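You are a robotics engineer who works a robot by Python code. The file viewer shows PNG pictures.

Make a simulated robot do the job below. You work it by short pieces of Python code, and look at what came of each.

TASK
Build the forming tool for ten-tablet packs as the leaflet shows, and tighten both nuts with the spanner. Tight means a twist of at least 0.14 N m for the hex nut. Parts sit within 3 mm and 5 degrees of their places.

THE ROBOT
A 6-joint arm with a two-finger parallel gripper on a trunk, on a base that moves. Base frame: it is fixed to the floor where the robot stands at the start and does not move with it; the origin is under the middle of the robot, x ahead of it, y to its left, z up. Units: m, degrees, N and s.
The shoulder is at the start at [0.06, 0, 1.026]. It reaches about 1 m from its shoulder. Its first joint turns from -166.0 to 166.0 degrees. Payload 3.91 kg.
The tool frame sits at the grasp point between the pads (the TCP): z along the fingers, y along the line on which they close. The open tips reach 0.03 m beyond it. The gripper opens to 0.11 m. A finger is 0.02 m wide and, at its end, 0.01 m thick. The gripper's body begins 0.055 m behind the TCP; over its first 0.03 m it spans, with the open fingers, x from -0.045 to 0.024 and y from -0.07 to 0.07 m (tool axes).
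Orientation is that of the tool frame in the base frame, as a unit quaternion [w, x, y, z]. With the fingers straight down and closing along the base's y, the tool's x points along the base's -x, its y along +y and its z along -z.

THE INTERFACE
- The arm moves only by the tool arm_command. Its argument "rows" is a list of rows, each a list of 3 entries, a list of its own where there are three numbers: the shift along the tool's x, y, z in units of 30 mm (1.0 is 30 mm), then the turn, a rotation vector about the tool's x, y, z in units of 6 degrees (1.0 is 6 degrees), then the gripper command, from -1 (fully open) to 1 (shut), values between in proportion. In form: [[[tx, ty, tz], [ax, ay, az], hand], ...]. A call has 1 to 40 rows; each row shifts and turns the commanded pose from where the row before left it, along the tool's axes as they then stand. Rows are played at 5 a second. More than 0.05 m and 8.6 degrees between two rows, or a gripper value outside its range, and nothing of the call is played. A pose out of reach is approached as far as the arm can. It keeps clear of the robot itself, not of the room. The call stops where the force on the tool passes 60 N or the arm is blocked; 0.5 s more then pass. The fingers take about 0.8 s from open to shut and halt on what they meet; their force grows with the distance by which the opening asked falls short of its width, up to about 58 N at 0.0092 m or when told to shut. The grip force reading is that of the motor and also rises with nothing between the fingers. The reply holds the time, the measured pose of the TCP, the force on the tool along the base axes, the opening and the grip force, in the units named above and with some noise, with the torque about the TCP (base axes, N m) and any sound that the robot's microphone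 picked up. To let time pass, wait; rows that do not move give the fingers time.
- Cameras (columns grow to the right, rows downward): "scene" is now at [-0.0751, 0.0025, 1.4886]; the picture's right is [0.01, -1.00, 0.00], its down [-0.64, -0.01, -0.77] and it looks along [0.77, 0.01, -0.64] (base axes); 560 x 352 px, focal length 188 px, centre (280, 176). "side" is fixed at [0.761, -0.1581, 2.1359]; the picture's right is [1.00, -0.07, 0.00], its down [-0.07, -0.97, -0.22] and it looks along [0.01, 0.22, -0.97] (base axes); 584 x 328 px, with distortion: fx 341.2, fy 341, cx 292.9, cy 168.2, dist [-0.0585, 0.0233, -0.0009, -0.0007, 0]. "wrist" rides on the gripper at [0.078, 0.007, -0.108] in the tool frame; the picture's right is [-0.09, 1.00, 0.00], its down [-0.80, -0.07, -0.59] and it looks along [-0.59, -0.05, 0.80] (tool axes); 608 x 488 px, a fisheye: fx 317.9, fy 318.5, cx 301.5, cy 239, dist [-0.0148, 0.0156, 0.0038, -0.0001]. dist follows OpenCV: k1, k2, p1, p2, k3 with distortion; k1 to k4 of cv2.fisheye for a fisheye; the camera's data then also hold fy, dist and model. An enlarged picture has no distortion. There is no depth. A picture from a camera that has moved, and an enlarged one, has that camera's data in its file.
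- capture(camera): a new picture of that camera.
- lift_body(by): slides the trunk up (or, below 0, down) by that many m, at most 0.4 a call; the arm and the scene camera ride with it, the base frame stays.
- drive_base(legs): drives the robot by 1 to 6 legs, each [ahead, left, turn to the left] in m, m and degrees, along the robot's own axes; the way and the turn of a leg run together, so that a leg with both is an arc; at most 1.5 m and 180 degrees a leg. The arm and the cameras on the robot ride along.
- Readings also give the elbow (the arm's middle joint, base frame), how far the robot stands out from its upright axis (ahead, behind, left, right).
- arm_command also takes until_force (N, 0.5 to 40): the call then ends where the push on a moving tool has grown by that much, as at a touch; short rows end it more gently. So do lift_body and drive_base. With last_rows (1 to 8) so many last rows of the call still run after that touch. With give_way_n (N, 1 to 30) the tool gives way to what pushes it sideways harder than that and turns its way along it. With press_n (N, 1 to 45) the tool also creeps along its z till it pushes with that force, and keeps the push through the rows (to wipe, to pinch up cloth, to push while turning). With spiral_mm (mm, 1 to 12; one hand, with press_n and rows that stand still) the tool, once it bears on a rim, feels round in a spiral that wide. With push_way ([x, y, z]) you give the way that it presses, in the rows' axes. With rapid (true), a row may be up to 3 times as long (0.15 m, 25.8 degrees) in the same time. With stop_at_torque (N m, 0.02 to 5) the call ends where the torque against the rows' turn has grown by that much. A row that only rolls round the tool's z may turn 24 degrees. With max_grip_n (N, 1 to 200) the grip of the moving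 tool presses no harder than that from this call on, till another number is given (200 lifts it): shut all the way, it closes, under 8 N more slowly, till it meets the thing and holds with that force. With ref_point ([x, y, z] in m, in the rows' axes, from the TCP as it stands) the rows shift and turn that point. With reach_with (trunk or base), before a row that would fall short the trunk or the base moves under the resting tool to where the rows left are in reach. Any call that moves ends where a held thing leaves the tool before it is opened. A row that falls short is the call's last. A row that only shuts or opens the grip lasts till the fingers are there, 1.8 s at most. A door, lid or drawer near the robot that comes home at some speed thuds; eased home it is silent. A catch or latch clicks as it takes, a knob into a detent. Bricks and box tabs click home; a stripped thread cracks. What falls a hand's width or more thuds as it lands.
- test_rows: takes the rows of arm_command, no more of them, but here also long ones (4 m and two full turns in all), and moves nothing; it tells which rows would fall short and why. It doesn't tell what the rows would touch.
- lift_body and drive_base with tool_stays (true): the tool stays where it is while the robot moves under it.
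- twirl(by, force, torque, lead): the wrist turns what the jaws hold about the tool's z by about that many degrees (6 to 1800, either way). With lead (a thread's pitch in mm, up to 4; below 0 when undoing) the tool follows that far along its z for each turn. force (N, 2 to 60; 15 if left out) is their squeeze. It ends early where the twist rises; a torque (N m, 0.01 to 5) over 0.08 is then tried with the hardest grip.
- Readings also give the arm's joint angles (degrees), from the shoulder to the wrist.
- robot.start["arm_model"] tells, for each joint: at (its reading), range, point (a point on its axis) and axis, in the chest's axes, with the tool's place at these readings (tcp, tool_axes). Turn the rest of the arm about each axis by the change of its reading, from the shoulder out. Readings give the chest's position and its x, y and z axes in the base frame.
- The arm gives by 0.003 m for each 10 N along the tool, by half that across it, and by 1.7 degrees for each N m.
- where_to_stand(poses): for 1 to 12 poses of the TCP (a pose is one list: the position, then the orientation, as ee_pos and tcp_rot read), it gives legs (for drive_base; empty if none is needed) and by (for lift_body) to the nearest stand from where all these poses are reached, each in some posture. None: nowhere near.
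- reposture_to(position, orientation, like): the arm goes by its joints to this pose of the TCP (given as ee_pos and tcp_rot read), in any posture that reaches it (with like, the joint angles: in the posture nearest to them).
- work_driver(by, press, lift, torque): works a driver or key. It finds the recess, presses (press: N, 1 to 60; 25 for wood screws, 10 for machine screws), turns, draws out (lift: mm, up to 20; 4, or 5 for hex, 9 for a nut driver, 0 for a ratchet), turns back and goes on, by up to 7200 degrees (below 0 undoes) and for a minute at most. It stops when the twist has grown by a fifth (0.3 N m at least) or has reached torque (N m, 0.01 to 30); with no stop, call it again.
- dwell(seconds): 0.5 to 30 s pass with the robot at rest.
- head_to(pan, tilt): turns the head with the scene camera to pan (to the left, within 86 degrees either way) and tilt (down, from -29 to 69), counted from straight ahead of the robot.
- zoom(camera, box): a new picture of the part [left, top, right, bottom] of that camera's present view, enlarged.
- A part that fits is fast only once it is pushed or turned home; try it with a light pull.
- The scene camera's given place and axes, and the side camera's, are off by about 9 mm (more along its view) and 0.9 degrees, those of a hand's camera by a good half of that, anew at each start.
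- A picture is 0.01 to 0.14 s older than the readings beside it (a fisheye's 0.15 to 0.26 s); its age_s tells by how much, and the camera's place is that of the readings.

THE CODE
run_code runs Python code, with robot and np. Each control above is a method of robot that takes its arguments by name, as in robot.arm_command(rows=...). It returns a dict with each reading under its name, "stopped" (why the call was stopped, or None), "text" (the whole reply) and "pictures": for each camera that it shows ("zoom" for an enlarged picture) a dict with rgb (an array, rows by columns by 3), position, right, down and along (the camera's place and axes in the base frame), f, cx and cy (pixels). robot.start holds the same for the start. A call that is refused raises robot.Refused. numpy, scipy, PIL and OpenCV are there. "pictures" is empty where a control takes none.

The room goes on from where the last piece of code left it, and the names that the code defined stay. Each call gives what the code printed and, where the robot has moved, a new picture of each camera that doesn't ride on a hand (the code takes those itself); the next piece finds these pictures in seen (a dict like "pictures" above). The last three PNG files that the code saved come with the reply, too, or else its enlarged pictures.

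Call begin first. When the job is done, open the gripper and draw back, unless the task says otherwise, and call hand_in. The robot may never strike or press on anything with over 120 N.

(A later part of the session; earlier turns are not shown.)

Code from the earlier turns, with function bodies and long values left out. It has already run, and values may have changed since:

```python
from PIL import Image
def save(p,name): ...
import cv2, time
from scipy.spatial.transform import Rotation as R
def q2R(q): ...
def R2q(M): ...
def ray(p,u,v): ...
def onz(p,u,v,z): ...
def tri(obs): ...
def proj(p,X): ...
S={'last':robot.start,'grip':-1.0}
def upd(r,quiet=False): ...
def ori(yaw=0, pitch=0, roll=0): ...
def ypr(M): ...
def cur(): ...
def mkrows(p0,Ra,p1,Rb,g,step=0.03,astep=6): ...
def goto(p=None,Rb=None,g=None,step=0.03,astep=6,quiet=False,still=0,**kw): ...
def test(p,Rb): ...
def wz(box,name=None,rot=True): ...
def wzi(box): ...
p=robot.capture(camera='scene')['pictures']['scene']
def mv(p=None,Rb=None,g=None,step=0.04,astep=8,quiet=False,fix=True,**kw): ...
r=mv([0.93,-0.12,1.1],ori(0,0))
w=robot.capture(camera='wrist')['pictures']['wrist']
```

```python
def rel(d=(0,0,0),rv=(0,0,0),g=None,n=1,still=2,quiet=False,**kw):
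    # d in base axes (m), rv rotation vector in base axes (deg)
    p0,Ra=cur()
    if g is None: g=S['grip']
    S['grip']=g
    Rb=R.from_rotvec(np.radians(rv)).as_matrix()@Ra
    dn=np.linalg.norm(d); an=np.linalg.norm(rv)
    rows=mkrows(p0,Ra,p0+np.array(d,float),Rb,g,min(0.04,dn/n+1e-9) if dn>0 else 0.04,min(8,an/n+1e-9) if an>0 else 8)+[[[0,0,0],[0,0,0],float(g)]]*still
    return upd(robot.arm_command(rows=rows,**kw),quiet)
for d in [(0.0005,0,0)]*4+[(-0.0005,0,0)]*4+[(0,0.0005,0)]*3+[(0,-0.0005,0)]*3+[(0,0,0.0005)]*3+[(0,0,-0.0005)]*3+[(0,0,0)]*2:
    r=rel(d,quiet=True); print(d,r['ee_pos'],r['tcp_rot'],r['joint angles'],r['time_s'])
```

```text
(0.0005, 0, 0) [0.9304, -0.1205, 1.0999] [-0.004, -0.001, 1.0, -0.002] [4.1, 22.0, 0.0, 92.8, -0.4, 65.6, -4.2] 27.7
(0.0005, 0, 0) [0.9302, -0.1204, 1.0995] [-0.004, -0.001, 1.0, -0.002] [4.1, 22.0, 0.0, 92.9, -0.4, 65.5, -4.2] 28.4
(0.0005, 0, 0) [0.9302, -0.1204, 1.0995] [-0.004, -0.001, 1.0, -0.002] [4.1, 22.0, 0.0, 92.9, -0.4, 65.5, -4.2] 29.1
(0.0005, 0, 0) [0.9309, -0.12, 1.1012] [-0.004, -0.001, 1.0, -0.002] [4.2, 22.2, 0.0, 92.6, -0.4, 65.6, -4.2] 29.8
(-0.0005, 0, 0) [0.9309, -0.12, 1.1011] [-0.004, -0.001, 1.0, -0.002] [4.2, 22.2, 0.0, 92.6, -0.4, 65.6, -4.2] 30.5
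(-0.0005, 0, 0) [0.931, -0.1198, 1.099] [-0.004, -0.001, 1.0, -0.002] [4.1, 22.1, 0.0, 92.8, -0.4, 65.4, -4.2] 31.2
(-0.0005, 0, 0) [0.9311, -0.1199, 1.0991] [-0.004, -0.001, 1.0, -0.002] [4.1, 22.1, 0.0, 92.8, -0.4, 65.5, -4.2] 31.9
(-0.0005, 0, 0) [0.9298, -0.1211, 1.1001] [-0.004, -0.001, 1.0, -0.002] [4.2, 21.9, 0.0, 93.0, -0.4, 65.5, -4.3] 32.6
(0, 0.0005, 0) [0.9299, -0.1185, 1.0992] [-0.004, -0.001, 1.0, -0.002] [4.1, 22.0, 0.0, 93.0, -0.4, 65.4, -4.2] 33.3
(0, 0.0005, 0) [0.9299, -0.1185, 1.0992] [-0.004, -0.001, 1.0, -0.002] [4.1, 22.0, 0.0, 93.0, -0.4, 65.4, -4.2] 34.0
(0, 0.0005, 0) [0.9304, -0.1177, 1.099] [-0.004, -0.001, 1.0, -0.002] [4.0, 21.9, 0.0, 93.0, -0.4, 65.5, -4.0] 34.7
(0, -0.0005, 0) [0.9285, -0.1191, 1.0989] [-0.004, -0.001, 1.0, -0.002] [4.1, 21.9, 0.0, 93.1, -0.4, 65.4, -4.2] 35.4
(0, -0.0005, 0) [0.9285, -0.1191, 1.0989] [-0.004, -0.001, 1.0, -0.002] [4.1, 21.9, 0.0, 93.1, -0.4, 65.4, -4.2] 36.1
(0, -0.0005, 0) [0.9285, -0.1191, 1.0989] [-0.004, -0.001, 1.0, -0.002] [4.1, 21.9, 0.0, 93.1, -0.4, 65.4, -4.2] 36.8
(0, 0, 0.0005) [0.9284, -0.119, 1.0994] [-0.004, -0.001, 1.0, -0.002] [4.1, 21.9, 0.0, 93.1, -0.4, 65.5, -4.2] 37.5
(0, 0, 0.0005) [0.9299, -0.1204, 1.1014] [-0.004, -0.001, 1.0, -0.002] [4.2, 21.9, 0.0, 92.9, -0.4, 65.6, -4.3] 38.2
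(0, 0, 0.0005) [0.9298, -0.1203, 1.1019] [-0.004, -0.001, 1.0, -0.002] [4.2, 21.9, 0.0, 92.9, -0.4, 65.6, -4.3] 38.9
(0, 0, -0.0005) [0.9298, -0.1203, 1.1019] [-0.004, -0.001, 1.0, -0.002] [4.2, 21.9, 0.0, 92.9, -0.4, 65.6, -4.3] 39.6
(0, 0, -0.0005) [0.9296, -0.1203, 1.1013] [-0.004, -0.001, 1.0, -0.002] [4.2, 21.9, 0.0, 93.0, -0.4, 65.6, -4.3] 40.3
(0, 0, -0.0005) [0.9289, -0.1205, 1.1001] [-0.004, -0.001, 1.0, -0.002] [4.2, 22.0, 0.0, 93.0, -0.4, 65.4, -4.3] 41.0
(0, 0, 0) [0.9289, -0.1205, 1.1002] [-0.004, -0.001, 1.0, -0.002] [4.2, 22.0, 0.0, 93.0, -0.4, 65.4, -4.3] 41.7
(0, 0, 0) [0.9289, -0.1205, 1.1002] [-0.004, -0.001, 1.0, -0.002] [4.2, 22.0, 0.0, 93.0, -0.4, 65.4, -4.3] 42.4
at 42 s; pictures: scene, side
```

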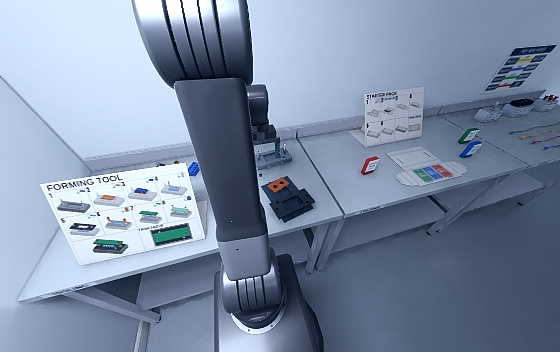

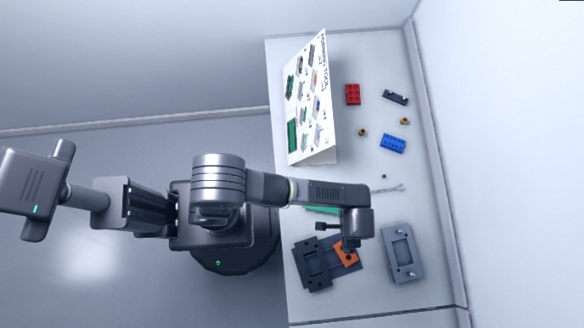

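```python
def cap():
    p=robot.capture(camera='wrist')['pictures']['wrist']; p['T']=cur(); return p
def look(X,half=40,name=None,w=None):
    if w is None: w=cap()
    u,v=proj(w,np.array(X,float))[0]
    u=min(max(u,half),608-half); v=min(max(v,half),488-half)
    p=robot.zoom(camera='wrist',box=[int(round(u-half)),int(round(v-half)),int(round(u+half)),int(round(v+half))])['pictures']['zoom']; p['T']=cur()
    if name: save(p,name)
    return p
t=time.time()
w=cap()
p1=look([0.93,-0.2,0.88],60,'a.png',w); p2=look([0.9,-0.02,0.9],90,'b.png',w)
print(time.time()-t)
for p in (w,p1,p2):
    print({k:v for k,v in p.items() if k not in('rgb','T')})
    P,Rt=p['T']; print(Rt.T@(p['position']-P), Rt.T@p['right'],Rt.T@p['down'],Rt.T@p['along'])
```

```text
5.782917499542236
{'position': array([ 0.8536, -0.1135,  1.209 ]), 'right': array([ 0.0857,  0.9963, -0.0067]), 'down': array([ 0.8069, -0.0654,  0.587 ]), 'along': array([ 0.5844, -0.0557, -0.8095]), 'f': 317.9, 'cx': 301.5, 'cy': 239.0, 'fy': 318.5, 'dist': array([-0.0148,  0.0156,  0.0038, -0.0001]), 'model': 'fisheye', 'age_s': 0.197}
[ 0.0762  0.0067 -0.1082] [-0.0877  0.9961  0.002 ] [-0.802  -0.0694 -0.5932] [-0.5907 -0.0536  0.805 ]
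{'position': array([ 0.8536, -0.1135,  1.209 ]), 'right': array([ 0.0857,  0.9963, -0.0067]), 'down': array([ 0.8069, -0.0654,  0.587 ]), 'along': array([ 0.5844, -0.0557, -0.8095]), 'f': 1241.6, 'cx': 640.6, 'cy': 837.0, 'age_s': 0.197}
[ 0.0762  0.0067 -0.1082] [-0.0877  0.9961  0.002 ] [-0.802  -0.0694 -0.5932] [-0.5907 -0.0536  0.805 ]
{'position': array([ 0.8536, -0.1135,  1.209 ]), 'right': array([ 0.0857,  0.9963, -0.0067]), 'down': array([ 0.8069, -0.0654,  0.587 ]), 'along': array([ 0.5844, -0.0557, -0.8095]), 'f': 655.2, 'cx': -4.1, 'cy': 730.7, 'age_s': 0.197}
[ 0.0762  0.0067 -0.1082] [-0.0877  0.9961  0.002 ] [-0.802  -0.0694 -0.5932] [-0.5907 -0.0536  0.805 ]
at 42 s; pictures: a.png, b.png
```

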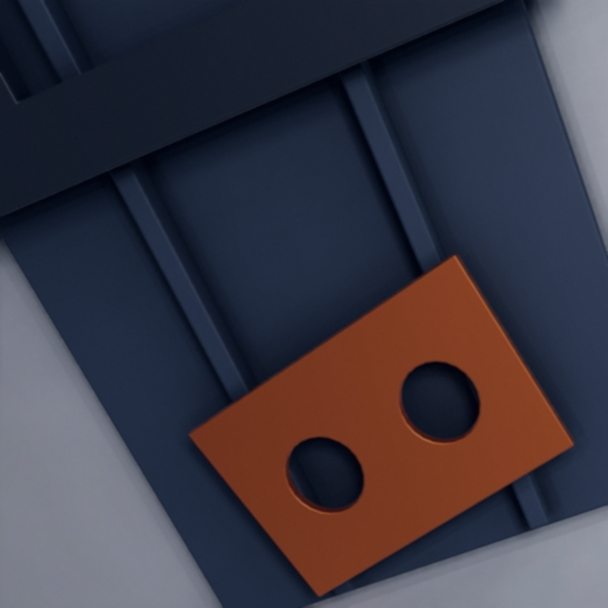

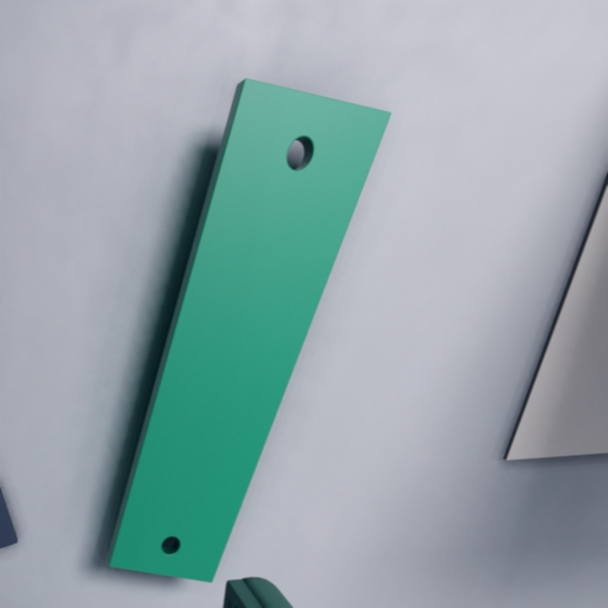

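```python
def orange_c(p):
    a=np.asarray(p['rgb']).astype(float)
    m=np.clip((a[...,0]-a[...,2]-10)/30,0,1)
    ys,xs=np.mgrid[:a.shape[0],:a.shape[1]]
    return (m*xs).sum()/m.sum(),(m*ys).sum()/m.sum()
box=[185,90,295,200]
for d in [(0,0,0)]+[(0.0005,0,0)]*5+[(0,0.0005,0)]*5+[(0,-0.0005,0)]*3:
    r=rel(d,quiet=True)
    p=robot.zoom(camera='wrist',box=box)['pictures']['zoom']
    u,v=orange_c(p); X=onz(p,u,v,0.885)
    print(d,r['ee_pos'],p['position'],'rel',np.round((X-p['position'])*1000,2),'X',np.round(X*1000,2))
```

```text
(0, 0, 0) [0.9289, -0.1205, 1.1002] [ 0.8536 -0.1135  1.2091] rel [  97.74  -77.42 -324.1 ] X [ 951.34 -190.92  885.  ]
(0.0005, 0, 0) [0.9289, -0.1206, 1.1002] [ 0.8536 -0.1135  1.209 ] rel [  97.71  -77.39 -324.  ] X [ 951.31 -190.89  885.  ]
(0.0005, 0, 0) [0.9314, -0.1209, 1.0987] [ 0.8541 -0.1137  1.2098] rel [  98.6   -76.84 -324.8 ] X [ 952.7  -190.54  885.  ]
(0.0005, 0, 0) [0.9313, -0.121, 1.0986] [ 0.854  -0.1137  1.2097] rel [  97.59  -76.5  -324.7 ] X [ 951.59 -190.2   885.  ]
(0.0005, 0, 0) [0.9317, -0.1207, 1.1002] [ 0.8549 -0.1124  1.2093] rel [  97.1   -77.92 -324.3 ] X [ 952.   -190.32  885.  ]
(0.0005, 0, 0) [0.9317, -0.1207, 1.1002] [ 0.8549 -0.1124  1.2094] rel [  97.22  -77.87 -324.4 ] X [ 952.12 -190.27  885.  ]
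(0, 0.0005, 0) [0.9317, -0.1207, 1.1002] [ 0.8549 -0.1124  1.2094] rel [  97.2   -77.88 -324.4 ] X [ 952.1  -190.28  885.  ]
(0, 0.0005, 0) [0.9322, -0.1195, 1.0986] [ 0.854  -0.1108  1.2089] rel [  96.65  -78.58 -323.9 ] X [ 950.65 -189.38  885.  ]
(0, 0.0005, 0) [0.9322, -0.1195, 1.0987] [ 0.8541 -0.1108  1.209 ] rel [  96.68  -78.59 -324.  ] X [ 950.78 -189.39  885.  ]
(0, 0.0005, 0) [0.9322, -0.1195, 1.0987] [ 0.8541 -0.1108  1.209 ] rel [  96.68  -78.59 -324.  ] X [ 950.78 -189.39  885.  ]
(0, 0.0005, 0) [0.932, -0.1174, 1.0989] [ 0.8551 -0.1099  1.2084] rel [  96.3   -79.75 -323.4 ] X [ 951.4  -189.65  885.  ]
(0, -0.0005, 0) [0.932, -0.1174, 1.099] [ 0.8552 -0.1099  1.2084] rel [  96.31  -79.72 -323.4 ] X [ 951.51 -189.62  885.  ]
(0, -0.0005, 0) [0.9321, -0.1178, 1.1003] [ 0.8547 -0.1102  1.2105] rel [  96.39  -78.86 -325.5 ] X [ 951.09 -189.06  885.  ]
(0, -0.0005, 0) [0.9321, -0.1178, 1.1002] [ 0.8546 -0.1102  1.2104] rel [  96.49  -78.88 -325.4 ] X [ 951.09 -189.08  885.  ]
at 53 s; pictures: scene, side, 109_zoom.png, 111_zoom.png, 113_zoom.png
```

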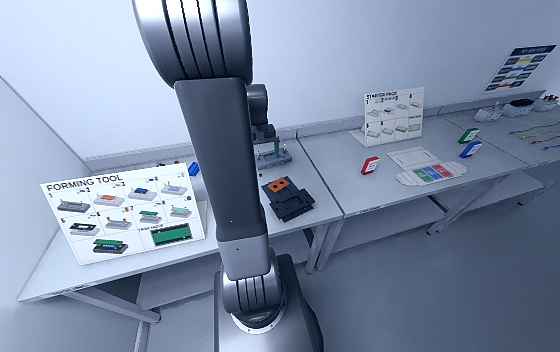

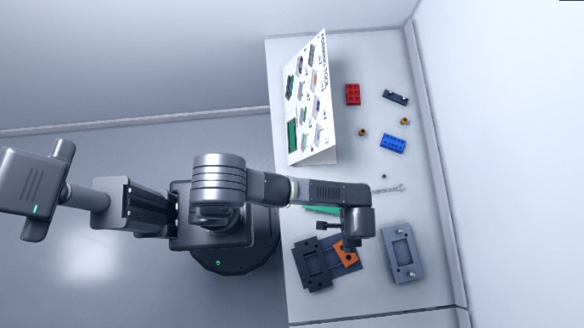

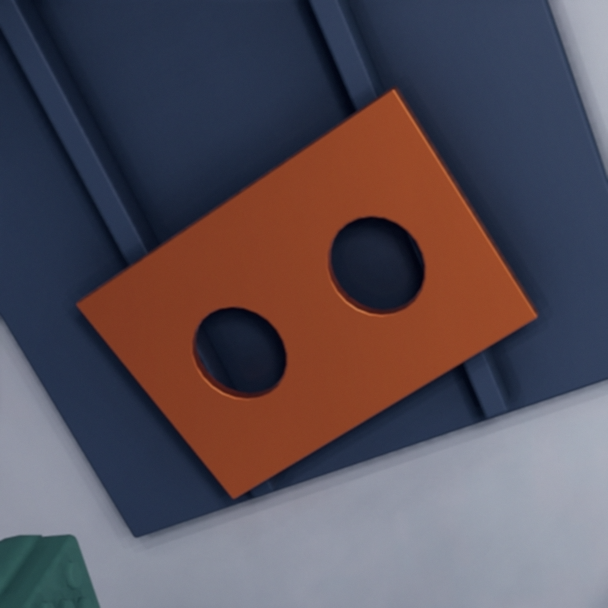

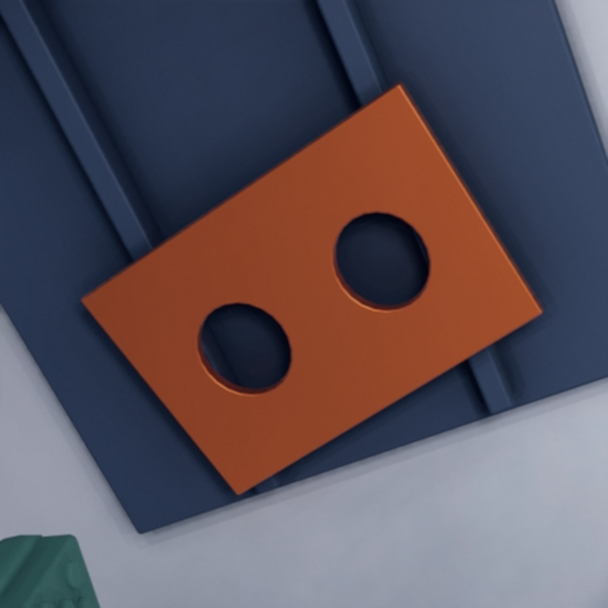

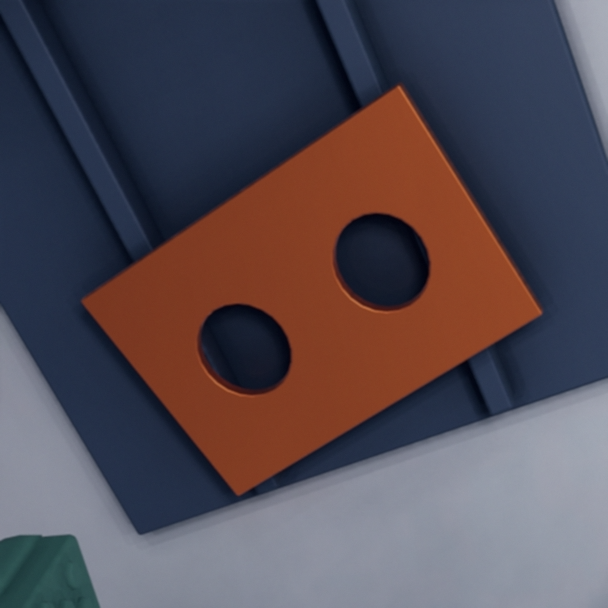

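```python
RC0=np.array([[-0.0877,0.9961,0.002],[-0.802,-0.0694,-0.5932],[-0.5907,-0.0536,0.805]]).T
u_,s_,vt_=np.linalg.svd(RC0); RC0=u_@vt_
TC0=np.array([0.078,0.007,-0.108])
def camR(p): return np.array([p['right'],p['down'],p['along']],float).T
def holes(p):
    a=np.asarray(p['rgb']).astype(np.float32)
    d=cv2.GaussianBlur(a[...,0]-a[...,2],(0,0),1.0)
    m=(d>15).astype(np.uint8)
    cs,h=cv2.findContours(m,cv2.RETR_CCOMP,cv2.CHAIN_APPROX_NONE)
    out=[]
    for c,hh in zip(cs,h[0]):
        if hh[3]>=0 and cv2.contourArea(c)>500:
            M=cv2.moments(c); out.append((M['m10']/M['m00'],M['m01']/M['m00'],M['m00']))
    return out
P=np.array([0.951,-0.19,0.885])
views=[(0,0,0,(0,0,0.2)),(0,0,0,(0,0,0.07)),(0,0,0,(-0.04,0.0,0.12)),(40,0,0,(0.0,0.02,0.08)),(80,0,0,(0.02,-0.02,0.15)),(120,0,0,(0,0,0.07)),(150,0,0,(0,0,0.2)),(90,20,0,(0,0,0.12)),(60,-20,0,(0,0,0.12)),(0,0,20,(0,0,0.13)),(0,25,0,(0,0,0.12)),(0,0,-25,(0,0,0.13))]
CAL=[]
def calviews(views):
  for y,pt,ro,off in views:
    Rb=ori(y,pt,ro); pos=P-Rb@np.array(off)
    r=goto(pos,Rb,step=0.04,astep=8,still=2,quiet=True)
    w=cap(); dist=np.linalg.norm(P-w['position'])
    p=look(P,int(np.clip(0.04/dist*318,42,80)),None,w)
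    hs=holes(p); 
    rec={k:v for k,v in p.items() if k!='rgb'}; rec['h']=hs; rec['q']=r['joint angles']; CAL.append(rec)
    Rt=camR(p)@RC0.T
    print((y,pt,ro),r['stopped'],np.round((np.array(r['ee_pos'])-pos)*1000,1),np.round((p['position']-Rt@TC0-pos)*1000,1),np.round(ypr(Rt),2),[np.round(onz(p,h[0],h[1],0.885)[:2],4) for h in hs])
  save(p,'a.png')
calviews(views)
```

```text
(0, 0, 0) None [-2.1 -0.8  0.1] [-3.1 -0.   2.1] [0.27 0.32 0.26] [array([ 0.9612, -0.2116]), array([ 0.9448, -0.1777])]
(0, 0, 0) None [ 1.4 -3.1  1.4] [ 1.9 -1.7  1.6] [ 0.16  0.13 -0.25] [array([ 0.9595, -0.2115]), array([ 0.944 , -0.1792])]
(0, 0, 0) None [-0.1  2.8 -0.4] [1.9 3.3 0. ] [-0.34  0.26  0.31] [array([ 0.9583, -0.2107]), array([ 0.9425, -0.1779])]
(40, 0, 0) None [-0.2 -2.1 -0.4] [ 0.9 -0.6  0.5] [39.92 -0.05  0.13] [array([ 0.9494, -0.1861])]
(80, 0, 0) None [-0.2  0.7 -2.3] [ 0.2  1.1 -0.7] [80.07 -0.21  0.19] [array([ 0.9531, -0.1855]), array([ 0.9692, -0.219 ])]
(120, 0, 0) None [ 0.8 -1.3  1.3] [1.  0.1 2.7] [119.96   0.41   0.03] [array([ 0.9598, -0.1862])]
(150, 0, 0) None [ 0.7  0.2 -0.2] [0.2 2.5 0.1] [149.84  -0.25   0.26] [array([ 0.9626, -0.1799])]
(90, 20, 0) None [-2.1  3.7 -1. ] [-1.3  2.4  1.5] [89.98 20.51 -0.09] [array([ 0.9553, -0.1945]), array([ 0.971, -0.227])]
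(60, -20, 0) None [-0.2 -0.9  1.8] [ 0.  -1.5  2.4] [ 59.81 -20.21  -0.04] [array([ 0.9532, -0.1824]), array([ 0.9692, -0.2159])]
(0, 0, 20) None [ 2.  -0.7 -1.8] [ 0.6 -0.9 -1.4] [ 0.29 -0.1  20.38] [array([ 0.9593, -0.2179]), array([ 0.9435, -0.185 ])]
(0, 25, 0) None [-0.8 -1.5  0.7] [0.4 0.3 1.3] [-0.02 25.2  -0.01] [array([ 0.9509, -0.2109]), array([ 0.9355, -0.1789])]
(0, 0, -25) None [-0.1  1.7 -0.8] [ 1.4  2.5 -0.1] [ -0.15  -0.07 -25.05] [array([ 0.9609, -0.2052]), array([ 0.9453, -0.1721])]
at 75 s; pictures: scene, side, a.png
```

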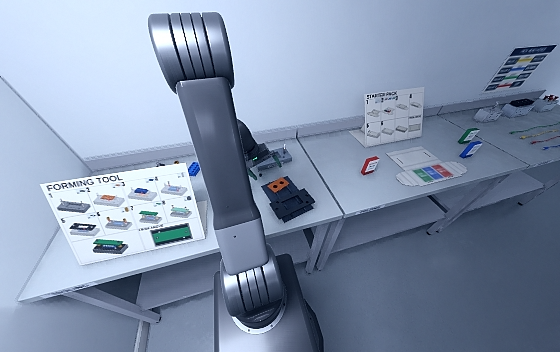

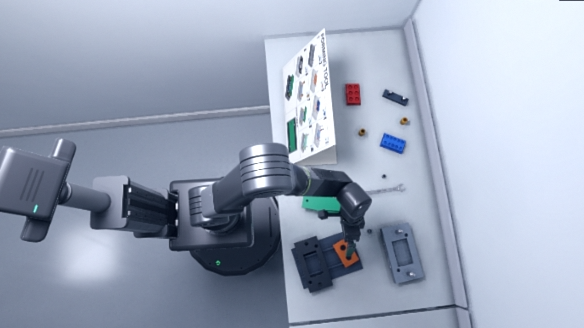

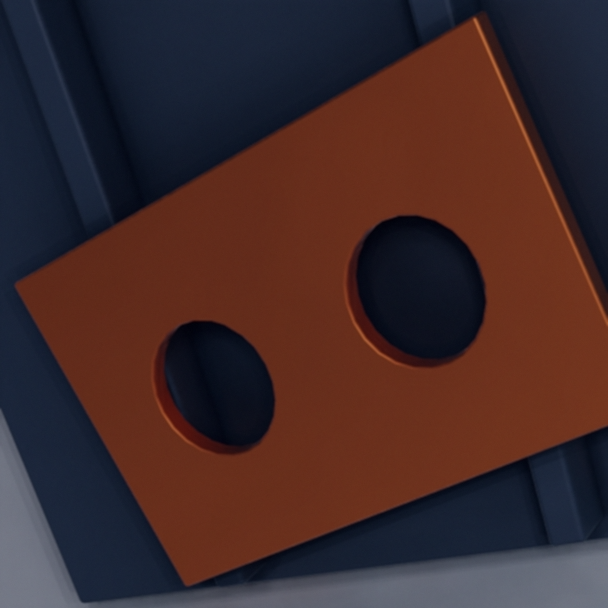

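```python
S['cp'],S['cR']=cur()
def sync():
    S['cp'],S['cR']=cur()
def blend(k=0.3):
    p,Rm=cur()
    S['cp']=S['cp']+k*(p-S['cp'])
    S['cR']=S['cR']@R.from_rotvec(k*R.from_matrix(S['cR'].T@Rm).as_rotvec()).as_matrix()
def goto(p=None,Rb=None,g=None,step=0.04,astep=8,quiet=False,still=2,k=0.25,**kw):
    p0,Ra=S['cp'],S['cR']
    p=p0 if p is None else np.array(p,float)
    if Rb is None: Rb=Ra
    if g is None: g=S['grip']
    S['grip']=g
    rows=mkrows(p0,Ra,p,Rb,g,step,astep)+[[[0,0,0],[0,0,0],float(g)]]*still
    while rows:
        r=robot.arm_command(rows=rows[:40],**kw); rows=rows[40:]
        if r['stopped']: break
    upd(r,quiet)
    if r['stopped'] or np.linalg.norm(cur()[0]-p)>0.008 or 'press_n' in kw or 'give_way_n' in kw:
        if quiet: print('STOP/short',r['stopped'],r['ee_pos'],p)
        sync()
    else:
        S['cp'],S['cR']=p,Rb
        if np.linalg.norm(p-p0)>0.01: blend(k)
    return r
def rel(d=(0,0,0),rv=(0,0,0),**kw):
    return goto(S['cp']+np.array(d,float),R.from_rotvec(np.radians(rv)).as_matrix()@S['cR'],**kw)
def cap():
    p=robot.capture(camera='wrist')['pictures']['wrist']; p['T']=cur(); p['C']=(S['cp'].copy(),S['cR'].copy()); return p
def look(X,half=40,name=None,w=None):
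    if w is None: w=cap()
    u,v=proj(w,np.array(X,float))[0]
    u=min(max(u,half),608-half); v=min(max(v,half),488-half)
    p=robot.zoom(camera='wrist',box=[int(round(u-half)),int(round(v-half)),int(round(u+half)),int(round(v+half))])['pictures']['zoom']; p['T']=cur(); p['C']=(S['cp'].copy(),S['cR'].copy())
    if name: save(p,name)
    return p
P=np.array([0.958,-0.195,0.872])
views=[(0,-20,0,(0,0,0.14)),(-40,0,0,(0,0,0.075)),(-80,0,0,(0,0,0.22)),(-90,0,0,(-0.02,0,0.08)),(-90,25,0,(0,0,0.14)),(-120,0,0,(0.02,0,0.1)),(-150,0,0,(0,0,0.25)),(-150,0,0,(0,0,0.08)),(-90,-20,0,(0,0,0.13)),(-45,0,20,(0,0,0.13)),(0,0,0,(0.02,0,0.3)),(0,0,0,(0.0,0,0.08)),(45,0,-20,(0,0,0.13)),(90,0,0,(0,0,0.08)),(150,0,0,(0,0,0.08)),(150,0,0,(0,0,0.25)),(60,0,0,(0,0,0.2)),(0,0,0,(0,0,0.2))]
calviews(views)
```

```text
(0, -20, 0) None [ 0.3 -1.4 -0.8] [ 1.2 -0.4  1.3] [ -0.05 -19.61   0.28] [array([ 0.9675, -0.2123]), array([ 0.9514, -0.1786])]
(-40, 0, 0) None [1.8 0.7 1.5] [1.9 1.  1.4] [-40.09   0.14   0.34] [array([ 0.9629, -0.2036]), array([ 0.9474, -0.1715])]
(-80, 0, 0) None [-0.5  0.3  1.6] [-0.9 -0.1  3.1] [-80.01   0.25   0.48] [array([ 0.9688, -0.2045]), array([ 0.9525, -0.1707])]
(-90, 0, 0) None [-0.5  1.9 -2.1] [-0.5  2.5  0.4] [-89.9    0.1    0.02] [array([ 0.9692, -0.1982]), array([ 0.9535, -0.1656])]
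(-90, 25, 0) None [-1.  -1.  -1.3] [-1.9  0.3  0.8] [-90.    24.85   0.51] [array([ 0.968, -0.19 ]), array([ 0.9524, -0.158 ])]
(-120, 0, 0) None [-0.5 -1.1  1.4] [-0.6 -0.4  2.2] [-119.97    0.01   -0.04] [array([ 0.9747, -0.2039]), array([ 0.959 , -0.1711])]
(-150, 0, 0) None [-0.6 -1.   2.1] [-1.1 -2.1  2. ] [-150.13   -0.01    0.22] [array([ 0.9613, -0.1746]), array([ 0.9777, -0.2086])]
(-150, 0, 0) None [0.3 1.2 1.3] [-0.3  0.4  2.1] [-149.96    0.04    0.09] [array([ 0.9644, -0.1728]), array([ 0.9799, -0.2051])]
(-90, -20, 0) None [ 0.6 -1.4 -0.3] [ 1.8 -1.4  1.1] [-89.79 -20.12   0.24] [array([ 0.9717, -0.2092]), array([ 0.9555, -0.1758])]
(-45, 0, 20) None [ 0.3 -1.   0. ] [1.2 0.1 0.6] [-44.96   0.16  20.06] [array([ 0.9599, -0.2087]), array([ 0.9442, -0.176 ])]
(0, 0, 0) None [ 0.2 -1.6 -0.2] [ 0.7 -0.7  0.7] [0.14 0.03 0.22] [array([ 0.9656, -0.2134]), array([ 0.9492, -0.1791])]
(0, 0, 0) None [-0.4  0.8 -1. ] [-0.   0.8  0.6] [0.07 0.05 0.29] [array([ 0.9593, -0.2119]), array([ 0.9438, -0.1795])]
(45, 0, -20) None [1.6 1.2 1.7] [0.5 1.2 2.3] [ 45.04   0.09 -19.91] [array([ 0.9456, -0.1825]), array([ 0.9614, -0.2156])]
(90, 0, 0) None [ 0.2  0.5 -0.6] [-1.2  1.4  0.1] [90.25  0.29  0.45] [array([ 0.9545, -0.1885]), array([ 0.9702, -0.2209])]
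(150, 0, 0) None [ 0.2  0.3 -0.3] [-0.3  1.6  0.7] [149.58   0.47   0.33] [array([ 0.9653, -0.1823]), array([ 0.9806, -0.2146])]
(150, 0, 0) None [-0.1 -0.1 -0.8] [-0.5 -0.8  1. ] [150.11   0.34   0.28] [array([ 0.9633, -0.181 ]), array([ 0.9796, -0.2151])]
(60, 0, 0) None [-2.4 -0.6  0.4] [-1.8  0.8  2.4] [59.76  0.41  0.2 ] [array([ 0.9512, -0.1844]), array([ 0.9675, -0.2184])]
(0, 0, 0) None [ 0.5 -0.3  0.6] [2.4 0.8 2. ] [-0.21  0.07  0.36] [array([ 0.965 , -0.2127]), array([ 0.9489, -0.1789])]
at 110 s; pictures: scene, side, a.png
```

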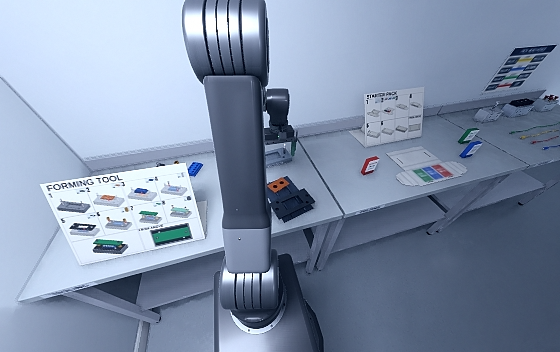

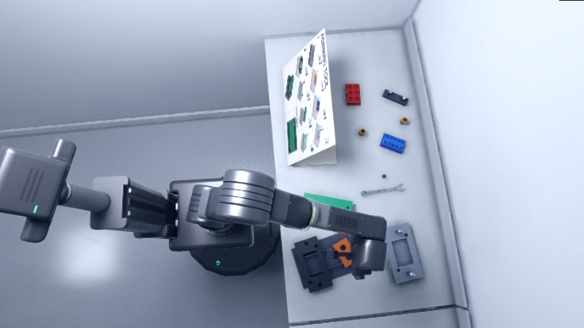

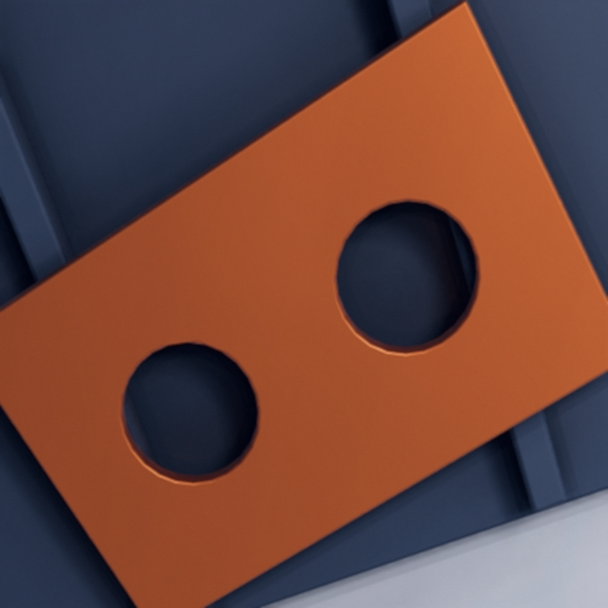

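```python
from scipy.optimize import least_squares
RC0=R.from_matrix([c['T'][1].T@camR(c) for c in CAL]).mean().as_matrix()
tt=np.array([c['T'][1].T@(c['position']-c['T'][0]) for c in CAL]); TC0=tt.mean(0); print(RC0.T,TC0,tt.std(0))
print('rot scatter',np.degrees([R.from_matrix(RC0.T@c['T'][1].T@camR(c)).as_rotvec() for c in CAL]).std(0))
def toolpose(p,wc=0.0):
    Rt=R.from_matrix(camR(p)@RC0.T).as_matrix(); t=p['position']-Rt@TC0
    t=0.5*(t+p['T'][0])
    if wc>0 and 'C' in p: t=(1-wc)*t+wc*p['C'][0]
    return t,Rt
H0=np.array([[0.968,-0.209,0.872],[0.952,-0.176,0.872]])
obs=[]
for c in CAL:
    xs=[onz(c,h[0],h[1],0.878) for h in c['h']]
    if len(xs)==2:
        o=np.argsort([x[1] for x in xs])
        for j in range(2): obs.append((c,j,c['h'][o[j]]))
def res(x,wc=0.0,wee=0.5):
    Rc=RC0@R.from_rotvec(x[3:6]).as_matrix(); tc=TC0+x[:3]; H=x[6:12].reshape(2,3); out=[]
    for c,j,h in obs:
        Rt=R.from_matrix(camR(c)@RC0.T).as_matrix(); t=(1-wee)*(c['position']-Rt@TC0)+wee*c['T'][0]
        if wc>0 and 'C' in c: t=(1-wc)*t+wc*c['C'][0]
        X=Rc.T@(Rt.T@(H[j]-t)-tc)
        out+= [((h[0]-c['cx'])/c['f']*X[2]-X[0])*1000,((h[1]-c['cy'])/c['f']*X[2]-X[1])*1000]
    return np.array(out)
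for wc,wee in [(0,0),(0,1),(0,0.5),(0,0.3),(0.3,0.5),(0.5,0.5),(1,0.5)]:
    s=least_squares(res,np.r_[np.zeros(6),H0.ravel()],args=(wc,wee))
    print(wc,wee,'rms',res(s.x,wc,wee).std().round(3),s.x[:3]*1000,np.degrees(s.x[3:6]),s.x[6:], np.linalg.norm(s.x[6:9]-s.x[9:12]))
```

```text
[[-0.088   0.9961 -0.    ]
 [-0.8009 -0.0708 -0.5947]
 [-0.5924 -0.0523  0.804 ]] [ 0.0778  0.0071 -0.109 ] [0.0009 0.0008 0.0008]
rot scatter [0.0779 0.0903 0.0779]
0 0 rms 0.84 [-3.7406  1.7975 -2.41  ] [-0.0422 -0.0823 -0.0167] [ 0.9721 -0.2128  0.8691  0.9549 -0.177   0.8692] 0.03969374498918561
0 1 rms 0.741 [-0.3214  1.5407 -5.6304] [-0.4486  0.0573 -0.0232] [ 0.9724 -0.2135  0.8684  0.9549 -0.177   0.8684] 0.040429826930805886
0 0.5 rms 0.695 [-2.0429  1.689  -4.0263] [-0.2449 -0.0185 -0.0146] [ 0.9722 -0.2131  0.8688  0.9549 -0.177   0.8688] 0.04006154583574391
0 0.3 rms 0.733 [-2.7248  1.7372 -3.3812] [-0.1637 -0.0455 -0.0141] [ 0.9722 -0.213   0.8689  0.9549 -0.177   0.869 ] 0.03991436545949651
0.3 0.5 rms 0.609 [-2.5757  1.619  -3.0855] [-0.2094 -0.0213 -0.0104] [ 0.9722 -0.2131  0.8689  0.9549 -0.1771  0.8689] 0.03987896732360902
0.5 0.5 rms 0.578 [-2.9314  1.5735 -2.4569] [-0.1855 -0.0236 -0.0072] [ 0.9721 -0.213   0.8689  0.9549 -0.1772  0.8689] 0.0397570396275056
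1 0.5 rms 0.612 [-3.8226  1.464  -0.8803] [-0.1253 -0.0311  0.0028] [ 0.972  -0.2129  0.8691  0.955  -0.1773  0.8691] 0.039451479844324656
at 110 s; pictures: none, as the robot has not moved
```

```python
s=least_squares(res,np.r_[np.zeros(6),H0.ravel()],args=(0.4,0.5)); XC=s.x[:6].copy(); print(XC)
def setcal(x):
    global RC,TC
    RC=RC0@R.from_rotvec(x[3:6]).as_matrix(); TC=TC0+x[:3]
setcal(XC)
def fixcam(p,wc=0.4):
    t,Rt=toolpose(p,wc); q=dict(p); M=Rt@RC
    q['position']=t+Rt@TC; q['right'],q['down'],q['along']=M.T; q['tool']=(t,Rt); return q
def intool(p):
    q=dict(p); q['position']=TC.copy(); q['right'],q['down'],q['along']=RC.T; return q
def draw(p,polys,name=None,scale=1,col=(255,255,0),pts=None,gain=1.0):
    a=np.clip(np.asarray(p['rgb']).astype(float)*gain,0,255).astype(np.uint8).copy()
    if scale!=1: a=cv2.resize(a,None,fx=scale,fy=scale,interpolation=cv2.INTER_CUBIC)
    for pl in polys:
        uv=(proj(p,np.array(pl,float))+0.5)*scale-0.5
        if np.abs(uv).max()<1e5: cv2.polylines(a,[np.round(uv*16).astype(np.int32)],False,col,1,cv2.LINE_AA,4)
    if name: Image.fromarray(a).save(name)
    return a
def fingers(op):
    out=[]
    for s_ in (-1,1):
        y=s_*op/2
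        out.append([[0.01,y,-0.02],[0.01,y,0.03],[-0.01,y,0.03],[-0.01,y,-0.02]])
        out.append([[0.01,y,0.03],[0.01,y+s_*0.01,0.03],[0.01,y+s_*0.01,0.01]])
    return out
def zt(X,half=40):
    # zoom on a tool-frame point
    u,v=proj(intool(W0),np.array(X,float))[0]
    u=min(max(u,half),608-half); v=min(max(v,half),488-half)
    p=robot.zoom(camera='wrist',box=[int(round(u-half)),int(round(v-half)),int(round(u+half)),int(round(v+half))])['pictures']['zoom']; p['T']=cur(); p['C']=(S['cp'].copy(),S['cR'].copy())
    return p
goto([1.0,0.0,1.1],ori(0))
W0=cap()
FP=[]
ims=[]
for s_ in (-1,1):
    p=zt([0,s_*0.055,0.02],40); FP.append((p,S['last']['opening'])); ims.append(draw(intool(p),fingers(S['last']['opening']),gain=1.5))
for g in (0.6,1.0):
    goto(g=g,still=6)
    p=zt([0,0,0.02],45); FP.append((p,S['last']['opening'])); ims.append(draw(intool(p),fingers(S['last']['opening']),gain=1.5))
Image.fromarray(np.vstack([np.hstack(ims[0:2]),np.hstack(ims[2:4])])).save('a.png')
```

```text
[-0.0028  0.0016 -0.0028 -0.0034 -0.0004 -0.0002]
t 111.3 pos [0.999, 0.0001, 1.0992] ypr [-0.1 -0.   0.1] F [-0.1, -0.2, -0.2] M [-0.02, 0.01, -0.02] open 0.1099 gf 0.1 stop None
    ['mean force: [-0.08, 0.73, -0.31]', "joints allow a turn about the tool's z of: [160.0, -180.0]"]
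t 113.6 pos [0.9999, 0.0003, 1.101] ypr [-0.1 -0.2  0.1] F [0.8, 0.1, 0.0] M [-0.02, 0.0, -0.01] open 0.0218 gf 0.1 stop None
    ['mean force: [-0.09, -0.15, -0.01]', "joints allow a turn about the tool's z of: [160.0, -180.0]"]
t 115.6 pos [0.9999, 0.0001, 1.1009] ypr [-0.1 -0.   0.1] F [-0.6, 0.2, 0.4] M [0.01, 0.04, -0.02] open 0.0001 gf 44.7 stop None
    ['mean force: [0.01, -0.1, 0.03]', "joints allow a turn about the tool's z of: [160.0, -180.0]"]
at 116 s; pictures: scene, side, a.png
```

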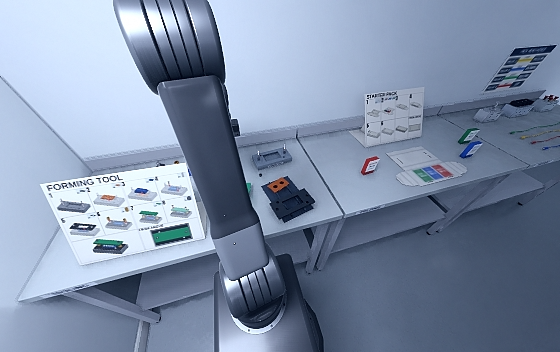

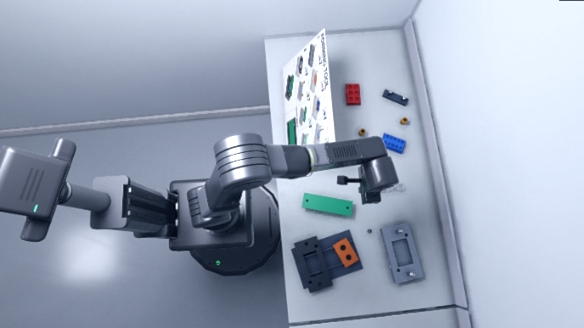

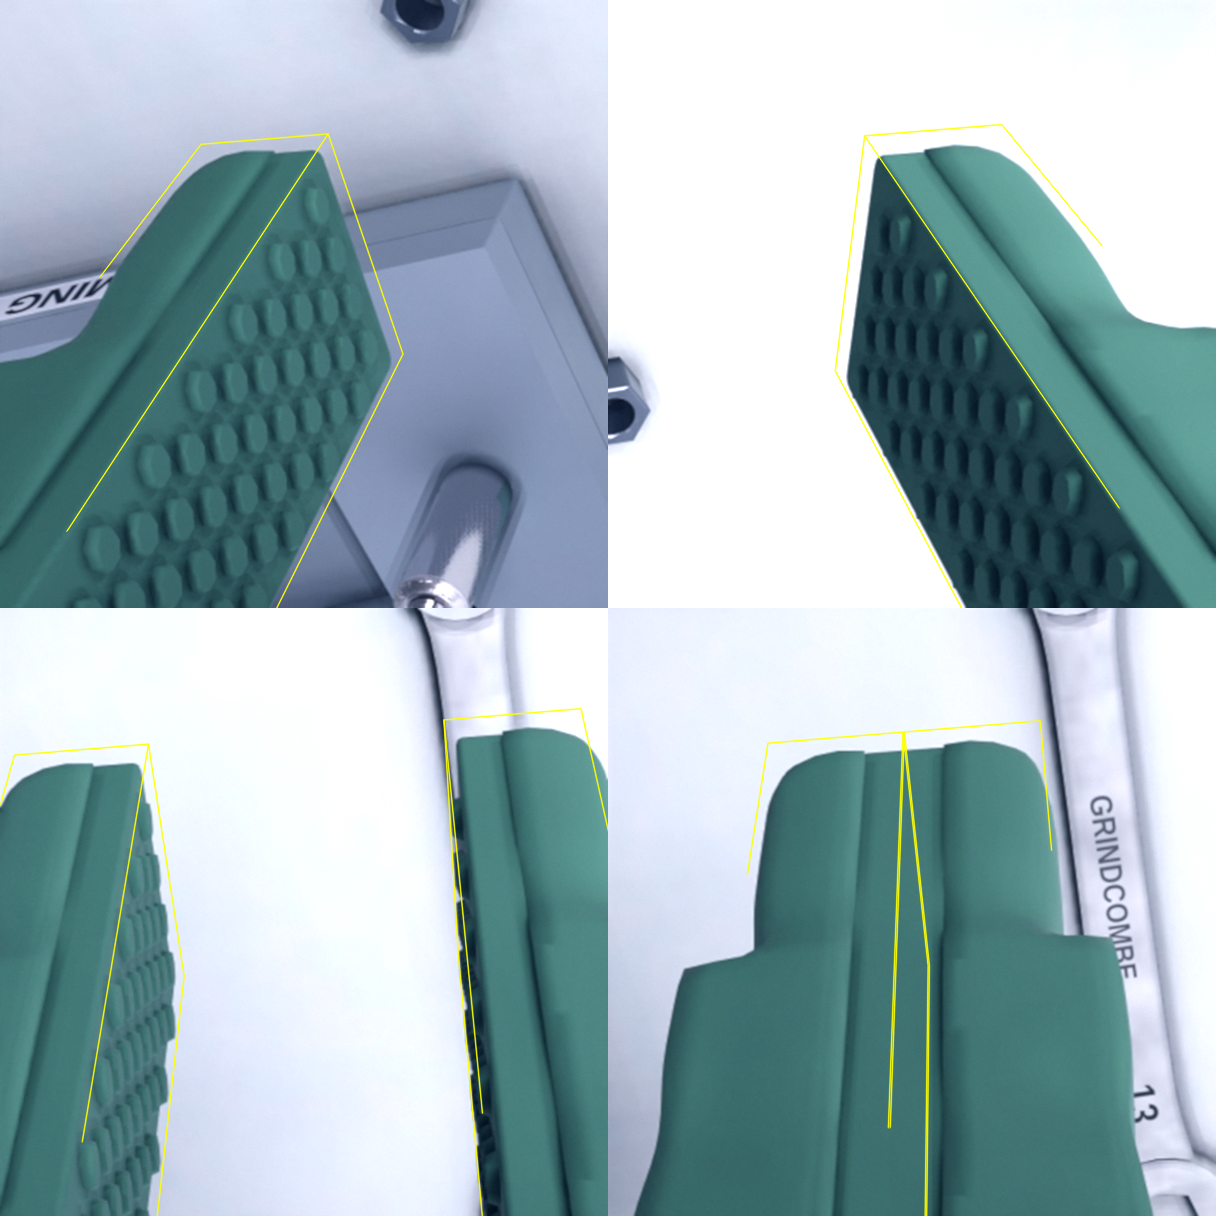

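```python
def ortho(p,c,z,size=0.2,px=1000,name=None,grid=0.01,gain=1.0,yaw=0):
    # top view: up = +x (rotated by yaw), left = +y
    s=size/px; ii,jj=np.mgrid[:px,:px]
    a=-(ii-px/2)*s; b=-(jj-px/2)*s; cy,sy=np.cos(np.radians(yaw)),np.sin(np.radians(yaw))
    X=np.stack([c[0]+a*cy-b*sy,c[1]+a*sy+b*cy,np.full(a.shape,z)],-1).reshape(-1,3)
    Xc=(X-p['position'])@camR(p)
    if p.get('model'): uv=proj(p,X)
    else: uv=np.stack([Xc[:,0]/Xc[:,2]*p['f']+p['cx'],Xc[:,1]/Xc[:,2]*p['f']+p['cy']],1)
    uv=uv.reshape(px,px,2).astype(np.float32)
    im=cv2.remap(np.clip(np.asarray(p['rgb'])*gain,0,255).astype(np.uint8),uv[...,0],uv[...,1],cv2.INTER_CUBIC)
    if grid:
        n=int(size/2/grid)
        for i in range(-n,n+1):
            for j in range(-n,n+1):
                cv2.circle(im,(int(round(px/2+i*grid/s)),int(round(px/2+j*grid/s))),3 if (i==0 and j==0) else 1,(255,0,0) if i%5==0 and j%5==0 else (255,255,0),-1)
    if name: Image.fromarray(im).save(name)
    return im
def view(P,yaw,pt=0,ro=0,off=(0,0,0.15),half=None,rad=0.1,g=None):
    Rb=ori(yaw,pt,ro); pos=np.array(P)-Rb@np.array(off)
    goto(pos,Rb,g=g,quiet=True)
    w=cap(); dist=np.linalg.norm(P-w['position'])
    p=look(P,half or int(np.clip(rad/dist*318,40,120)),None,w)
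    return fixcam(p)
PB=np.array([1.15,-0.21,0.89])
goto([1.05,-0.1,1.12],ori(0),g=-1)
B1=view(PB,10,off=(-0.07,0,0.2),rad=0.11); save(B1,'a.png')
B2=view(PB,100,off=(-0.07,0,0.2),rad=0.11); save(B2,'b.png')
B3=view(PB,-80,off=(-0.07,0,0.2),rad=0.11); save(B3,'c.png')
```

```text
t 116.9 pos [1.0503, -0.1013, 1.12] ypr [ 0.  -0.  -0.2] F [-0.2, 0.5, -0.8] M [-0.01, -0.01, -0.03] open 0.1098 gf 0.0 stop None
    ['mean force: [0.23, -0.61, -0.3]', "joints allow a turn about the tool's z of: [170.0, -170.0]"]
at 128 s; pictures: scene, side, a.png, b.png, c.png
```

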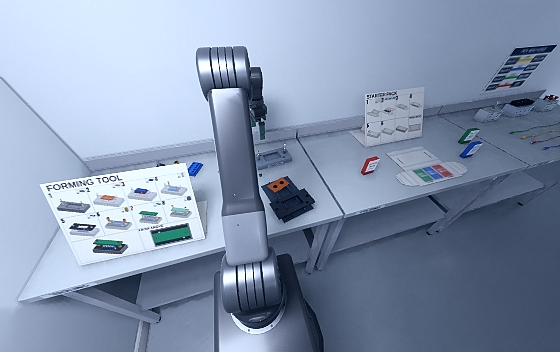

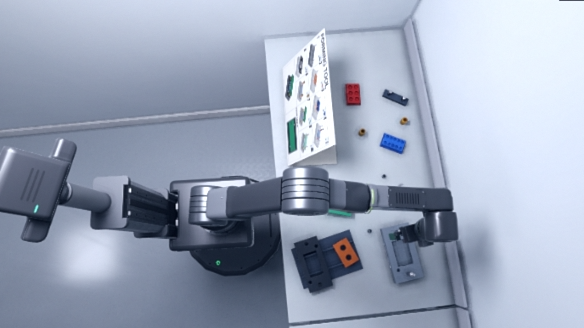

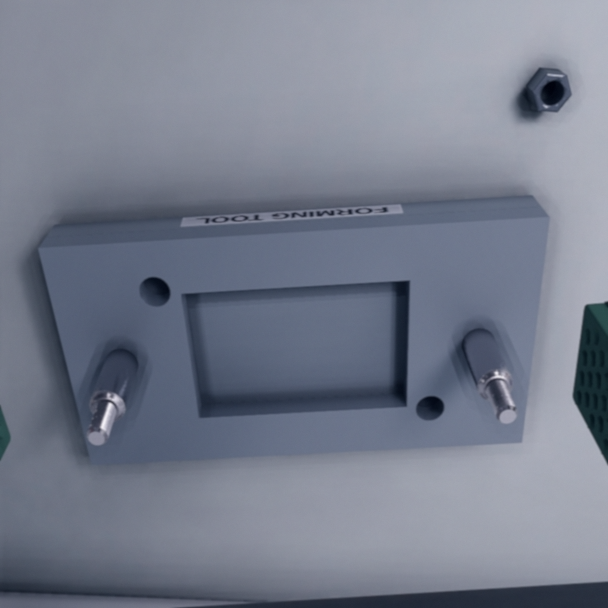

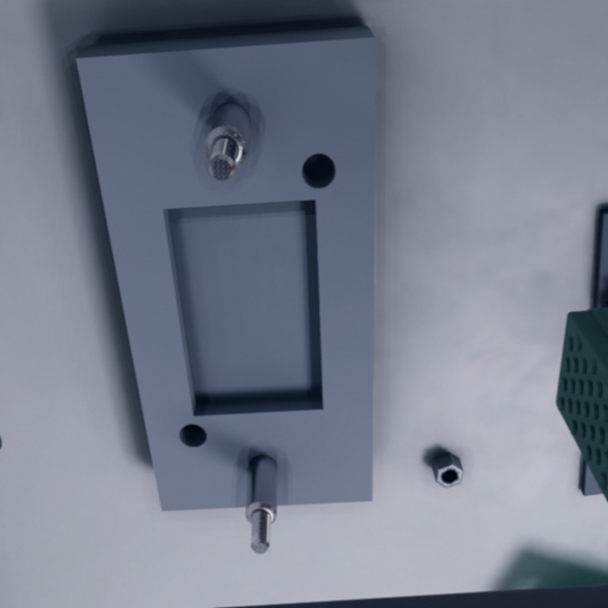

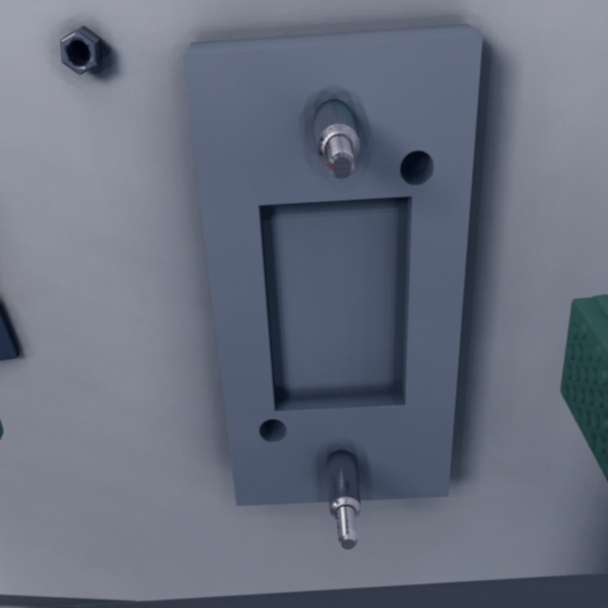

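```python
F={'h1':[(154,291),(318,170),(272,430)],'h2':[(429,408),(193,435),(417,167)],
'p1':[(181,293),(316,200),(275,410)],'p2':[(409,280),(323,409),(259,205)],'p3':[(406,406),(194,415),(412,196)],'p4':[(200,417),(164,209),(405,404)],
'c1':[(39,248),(376,37),(237,505)],'c2':[(550,216),(372,500),(183,61)],'c3':[(522,442),(162,511),(483,41)],'c4':[(91,464),(77,58),(448,496)],
's1':[(96,437),(221,168),(348,542)],'s2':[(507,415),(260,547),(342,166)],'sh1':[(107,403),(227,143),(345,506)],'sh2':[(495,382),(261,511),(339,139)],'nut':[(552,91),(449,476),(78,52)]}
X={}
for k,v in F.items():
    X[k],e=tri([(p,*uv) for p,uv in zip((B1,B2,B3),v)]); print(k,X[k],e)
c=np.mean([X[k] for k in ('p1','p2','p3','p4')],0); d=(X['c2']+X['c3']-X['c1']-X['c4']); yaw=np.degrees(np.arctan2(d[1],d[0]))-90
print(c,yaw)
Rz=lambda a:R.from_euler('z',a,degrees=True).as_matrix()
for k in X: print(k,np.round(Rz(yaw).T@(X[k]-c)*1000,1))
```

```text
h1 [ 1.1458 -0.2695  0.8832] [0.0008, 0.0008, 0.0006]
h2 [ 1.1902 -0.149   0.8834] [0.0009, 0.0004, 0.0007]
p1 [ 1.1458 -0.2586  0.8835] [0.001, 0.0004, 0.0008]
p2 [ 1.1324 -0.1679  0.8837] [0.0011, 0.0006, 0.0009]
p3 [ 1.19   -0.1595  0.8835] [0.001, 0.0002, 0.0009]
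p4 [ 1.2033 -0.2502  0.8837] [0.0009, 0.0002, 0.0008]
c1 [ 1.1316 -0.3141  0.8835] [0.0008, 0.0002, 0.0008]
c2 [ 1.1027 -0.1198  0.8847] [0.0021, 0.0011, 0.0016]
c3 [ 1.2041 -0.1049  0.8851] [0.002, 0.0005, 0.0016]
c4 [ 1.233  -0.2995  0.8838] [0.0007, 0.0003, 0.0006]
s1 [ 1.179  -0.2834  0.9424] [0.0007, 0.0007, 0.0004]
s2 [ 1.157  -0.1348  0.9425] [0.0013, 0.0007, 0.001]
sh1 [ 1.179  -0.2842  0.9172] [0.0006, 0.0001, 0.0006]
sh2 [ 1.1573 -0.1337  0.9168] [0.0009, 0.0004, 0.0007]
nut [ 1.0629 -0.1241  0.8653] [0.0014, 0.0011, 0.001]
[ 1.1679 -0.2091  0.8836] 8.450186967417665
h1 [-30.7 -56.5  -0.3]
h2 [30.9 56.1 -0.2]
p1 [-29.2 -45.8  -0.1]
p2 [-29.   45.9   0.1]
p3 [29.2 45.7 -0.1]
p4 [ 29.  -45.9   0.1]
c1 [-51.3 -98.6  -0.1]
c2 [-51.3  97.8   1.2]
c3 [51.1 97.7  1.6]
c4 [ 51.1 -99.    0.2]
s1 [  0.1 -75.2  58.8]
s2 [ 0.2 75.  58.9]
sh1 [ -0.  -75.9  33.7]
sh2 [ 0.6 76.1 33.2]
nut [-91.4  99.5 -18.2]
at 128 s; pictures: none, as the robot has not moved
```

```python
BASE=c.copy(); BYAW=yaw
PS=np.array([0.9635,-0.195,0.87])
S1=view(PS,-65,off=(-0.04,0,0.12),rad=0.058); save(S1,'a.png')
S2=view(PS,25,pt=25,off=(-0.04,0,0.12),rad=0.058); save(S2,'b.png')
S3=view(PS,115,off=(-0.04,0,0.12),rad=0.058); save(S3,'c.png')
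```

```text
at 136 s; pictures: scene, side, a.png, b.png, c.png
```

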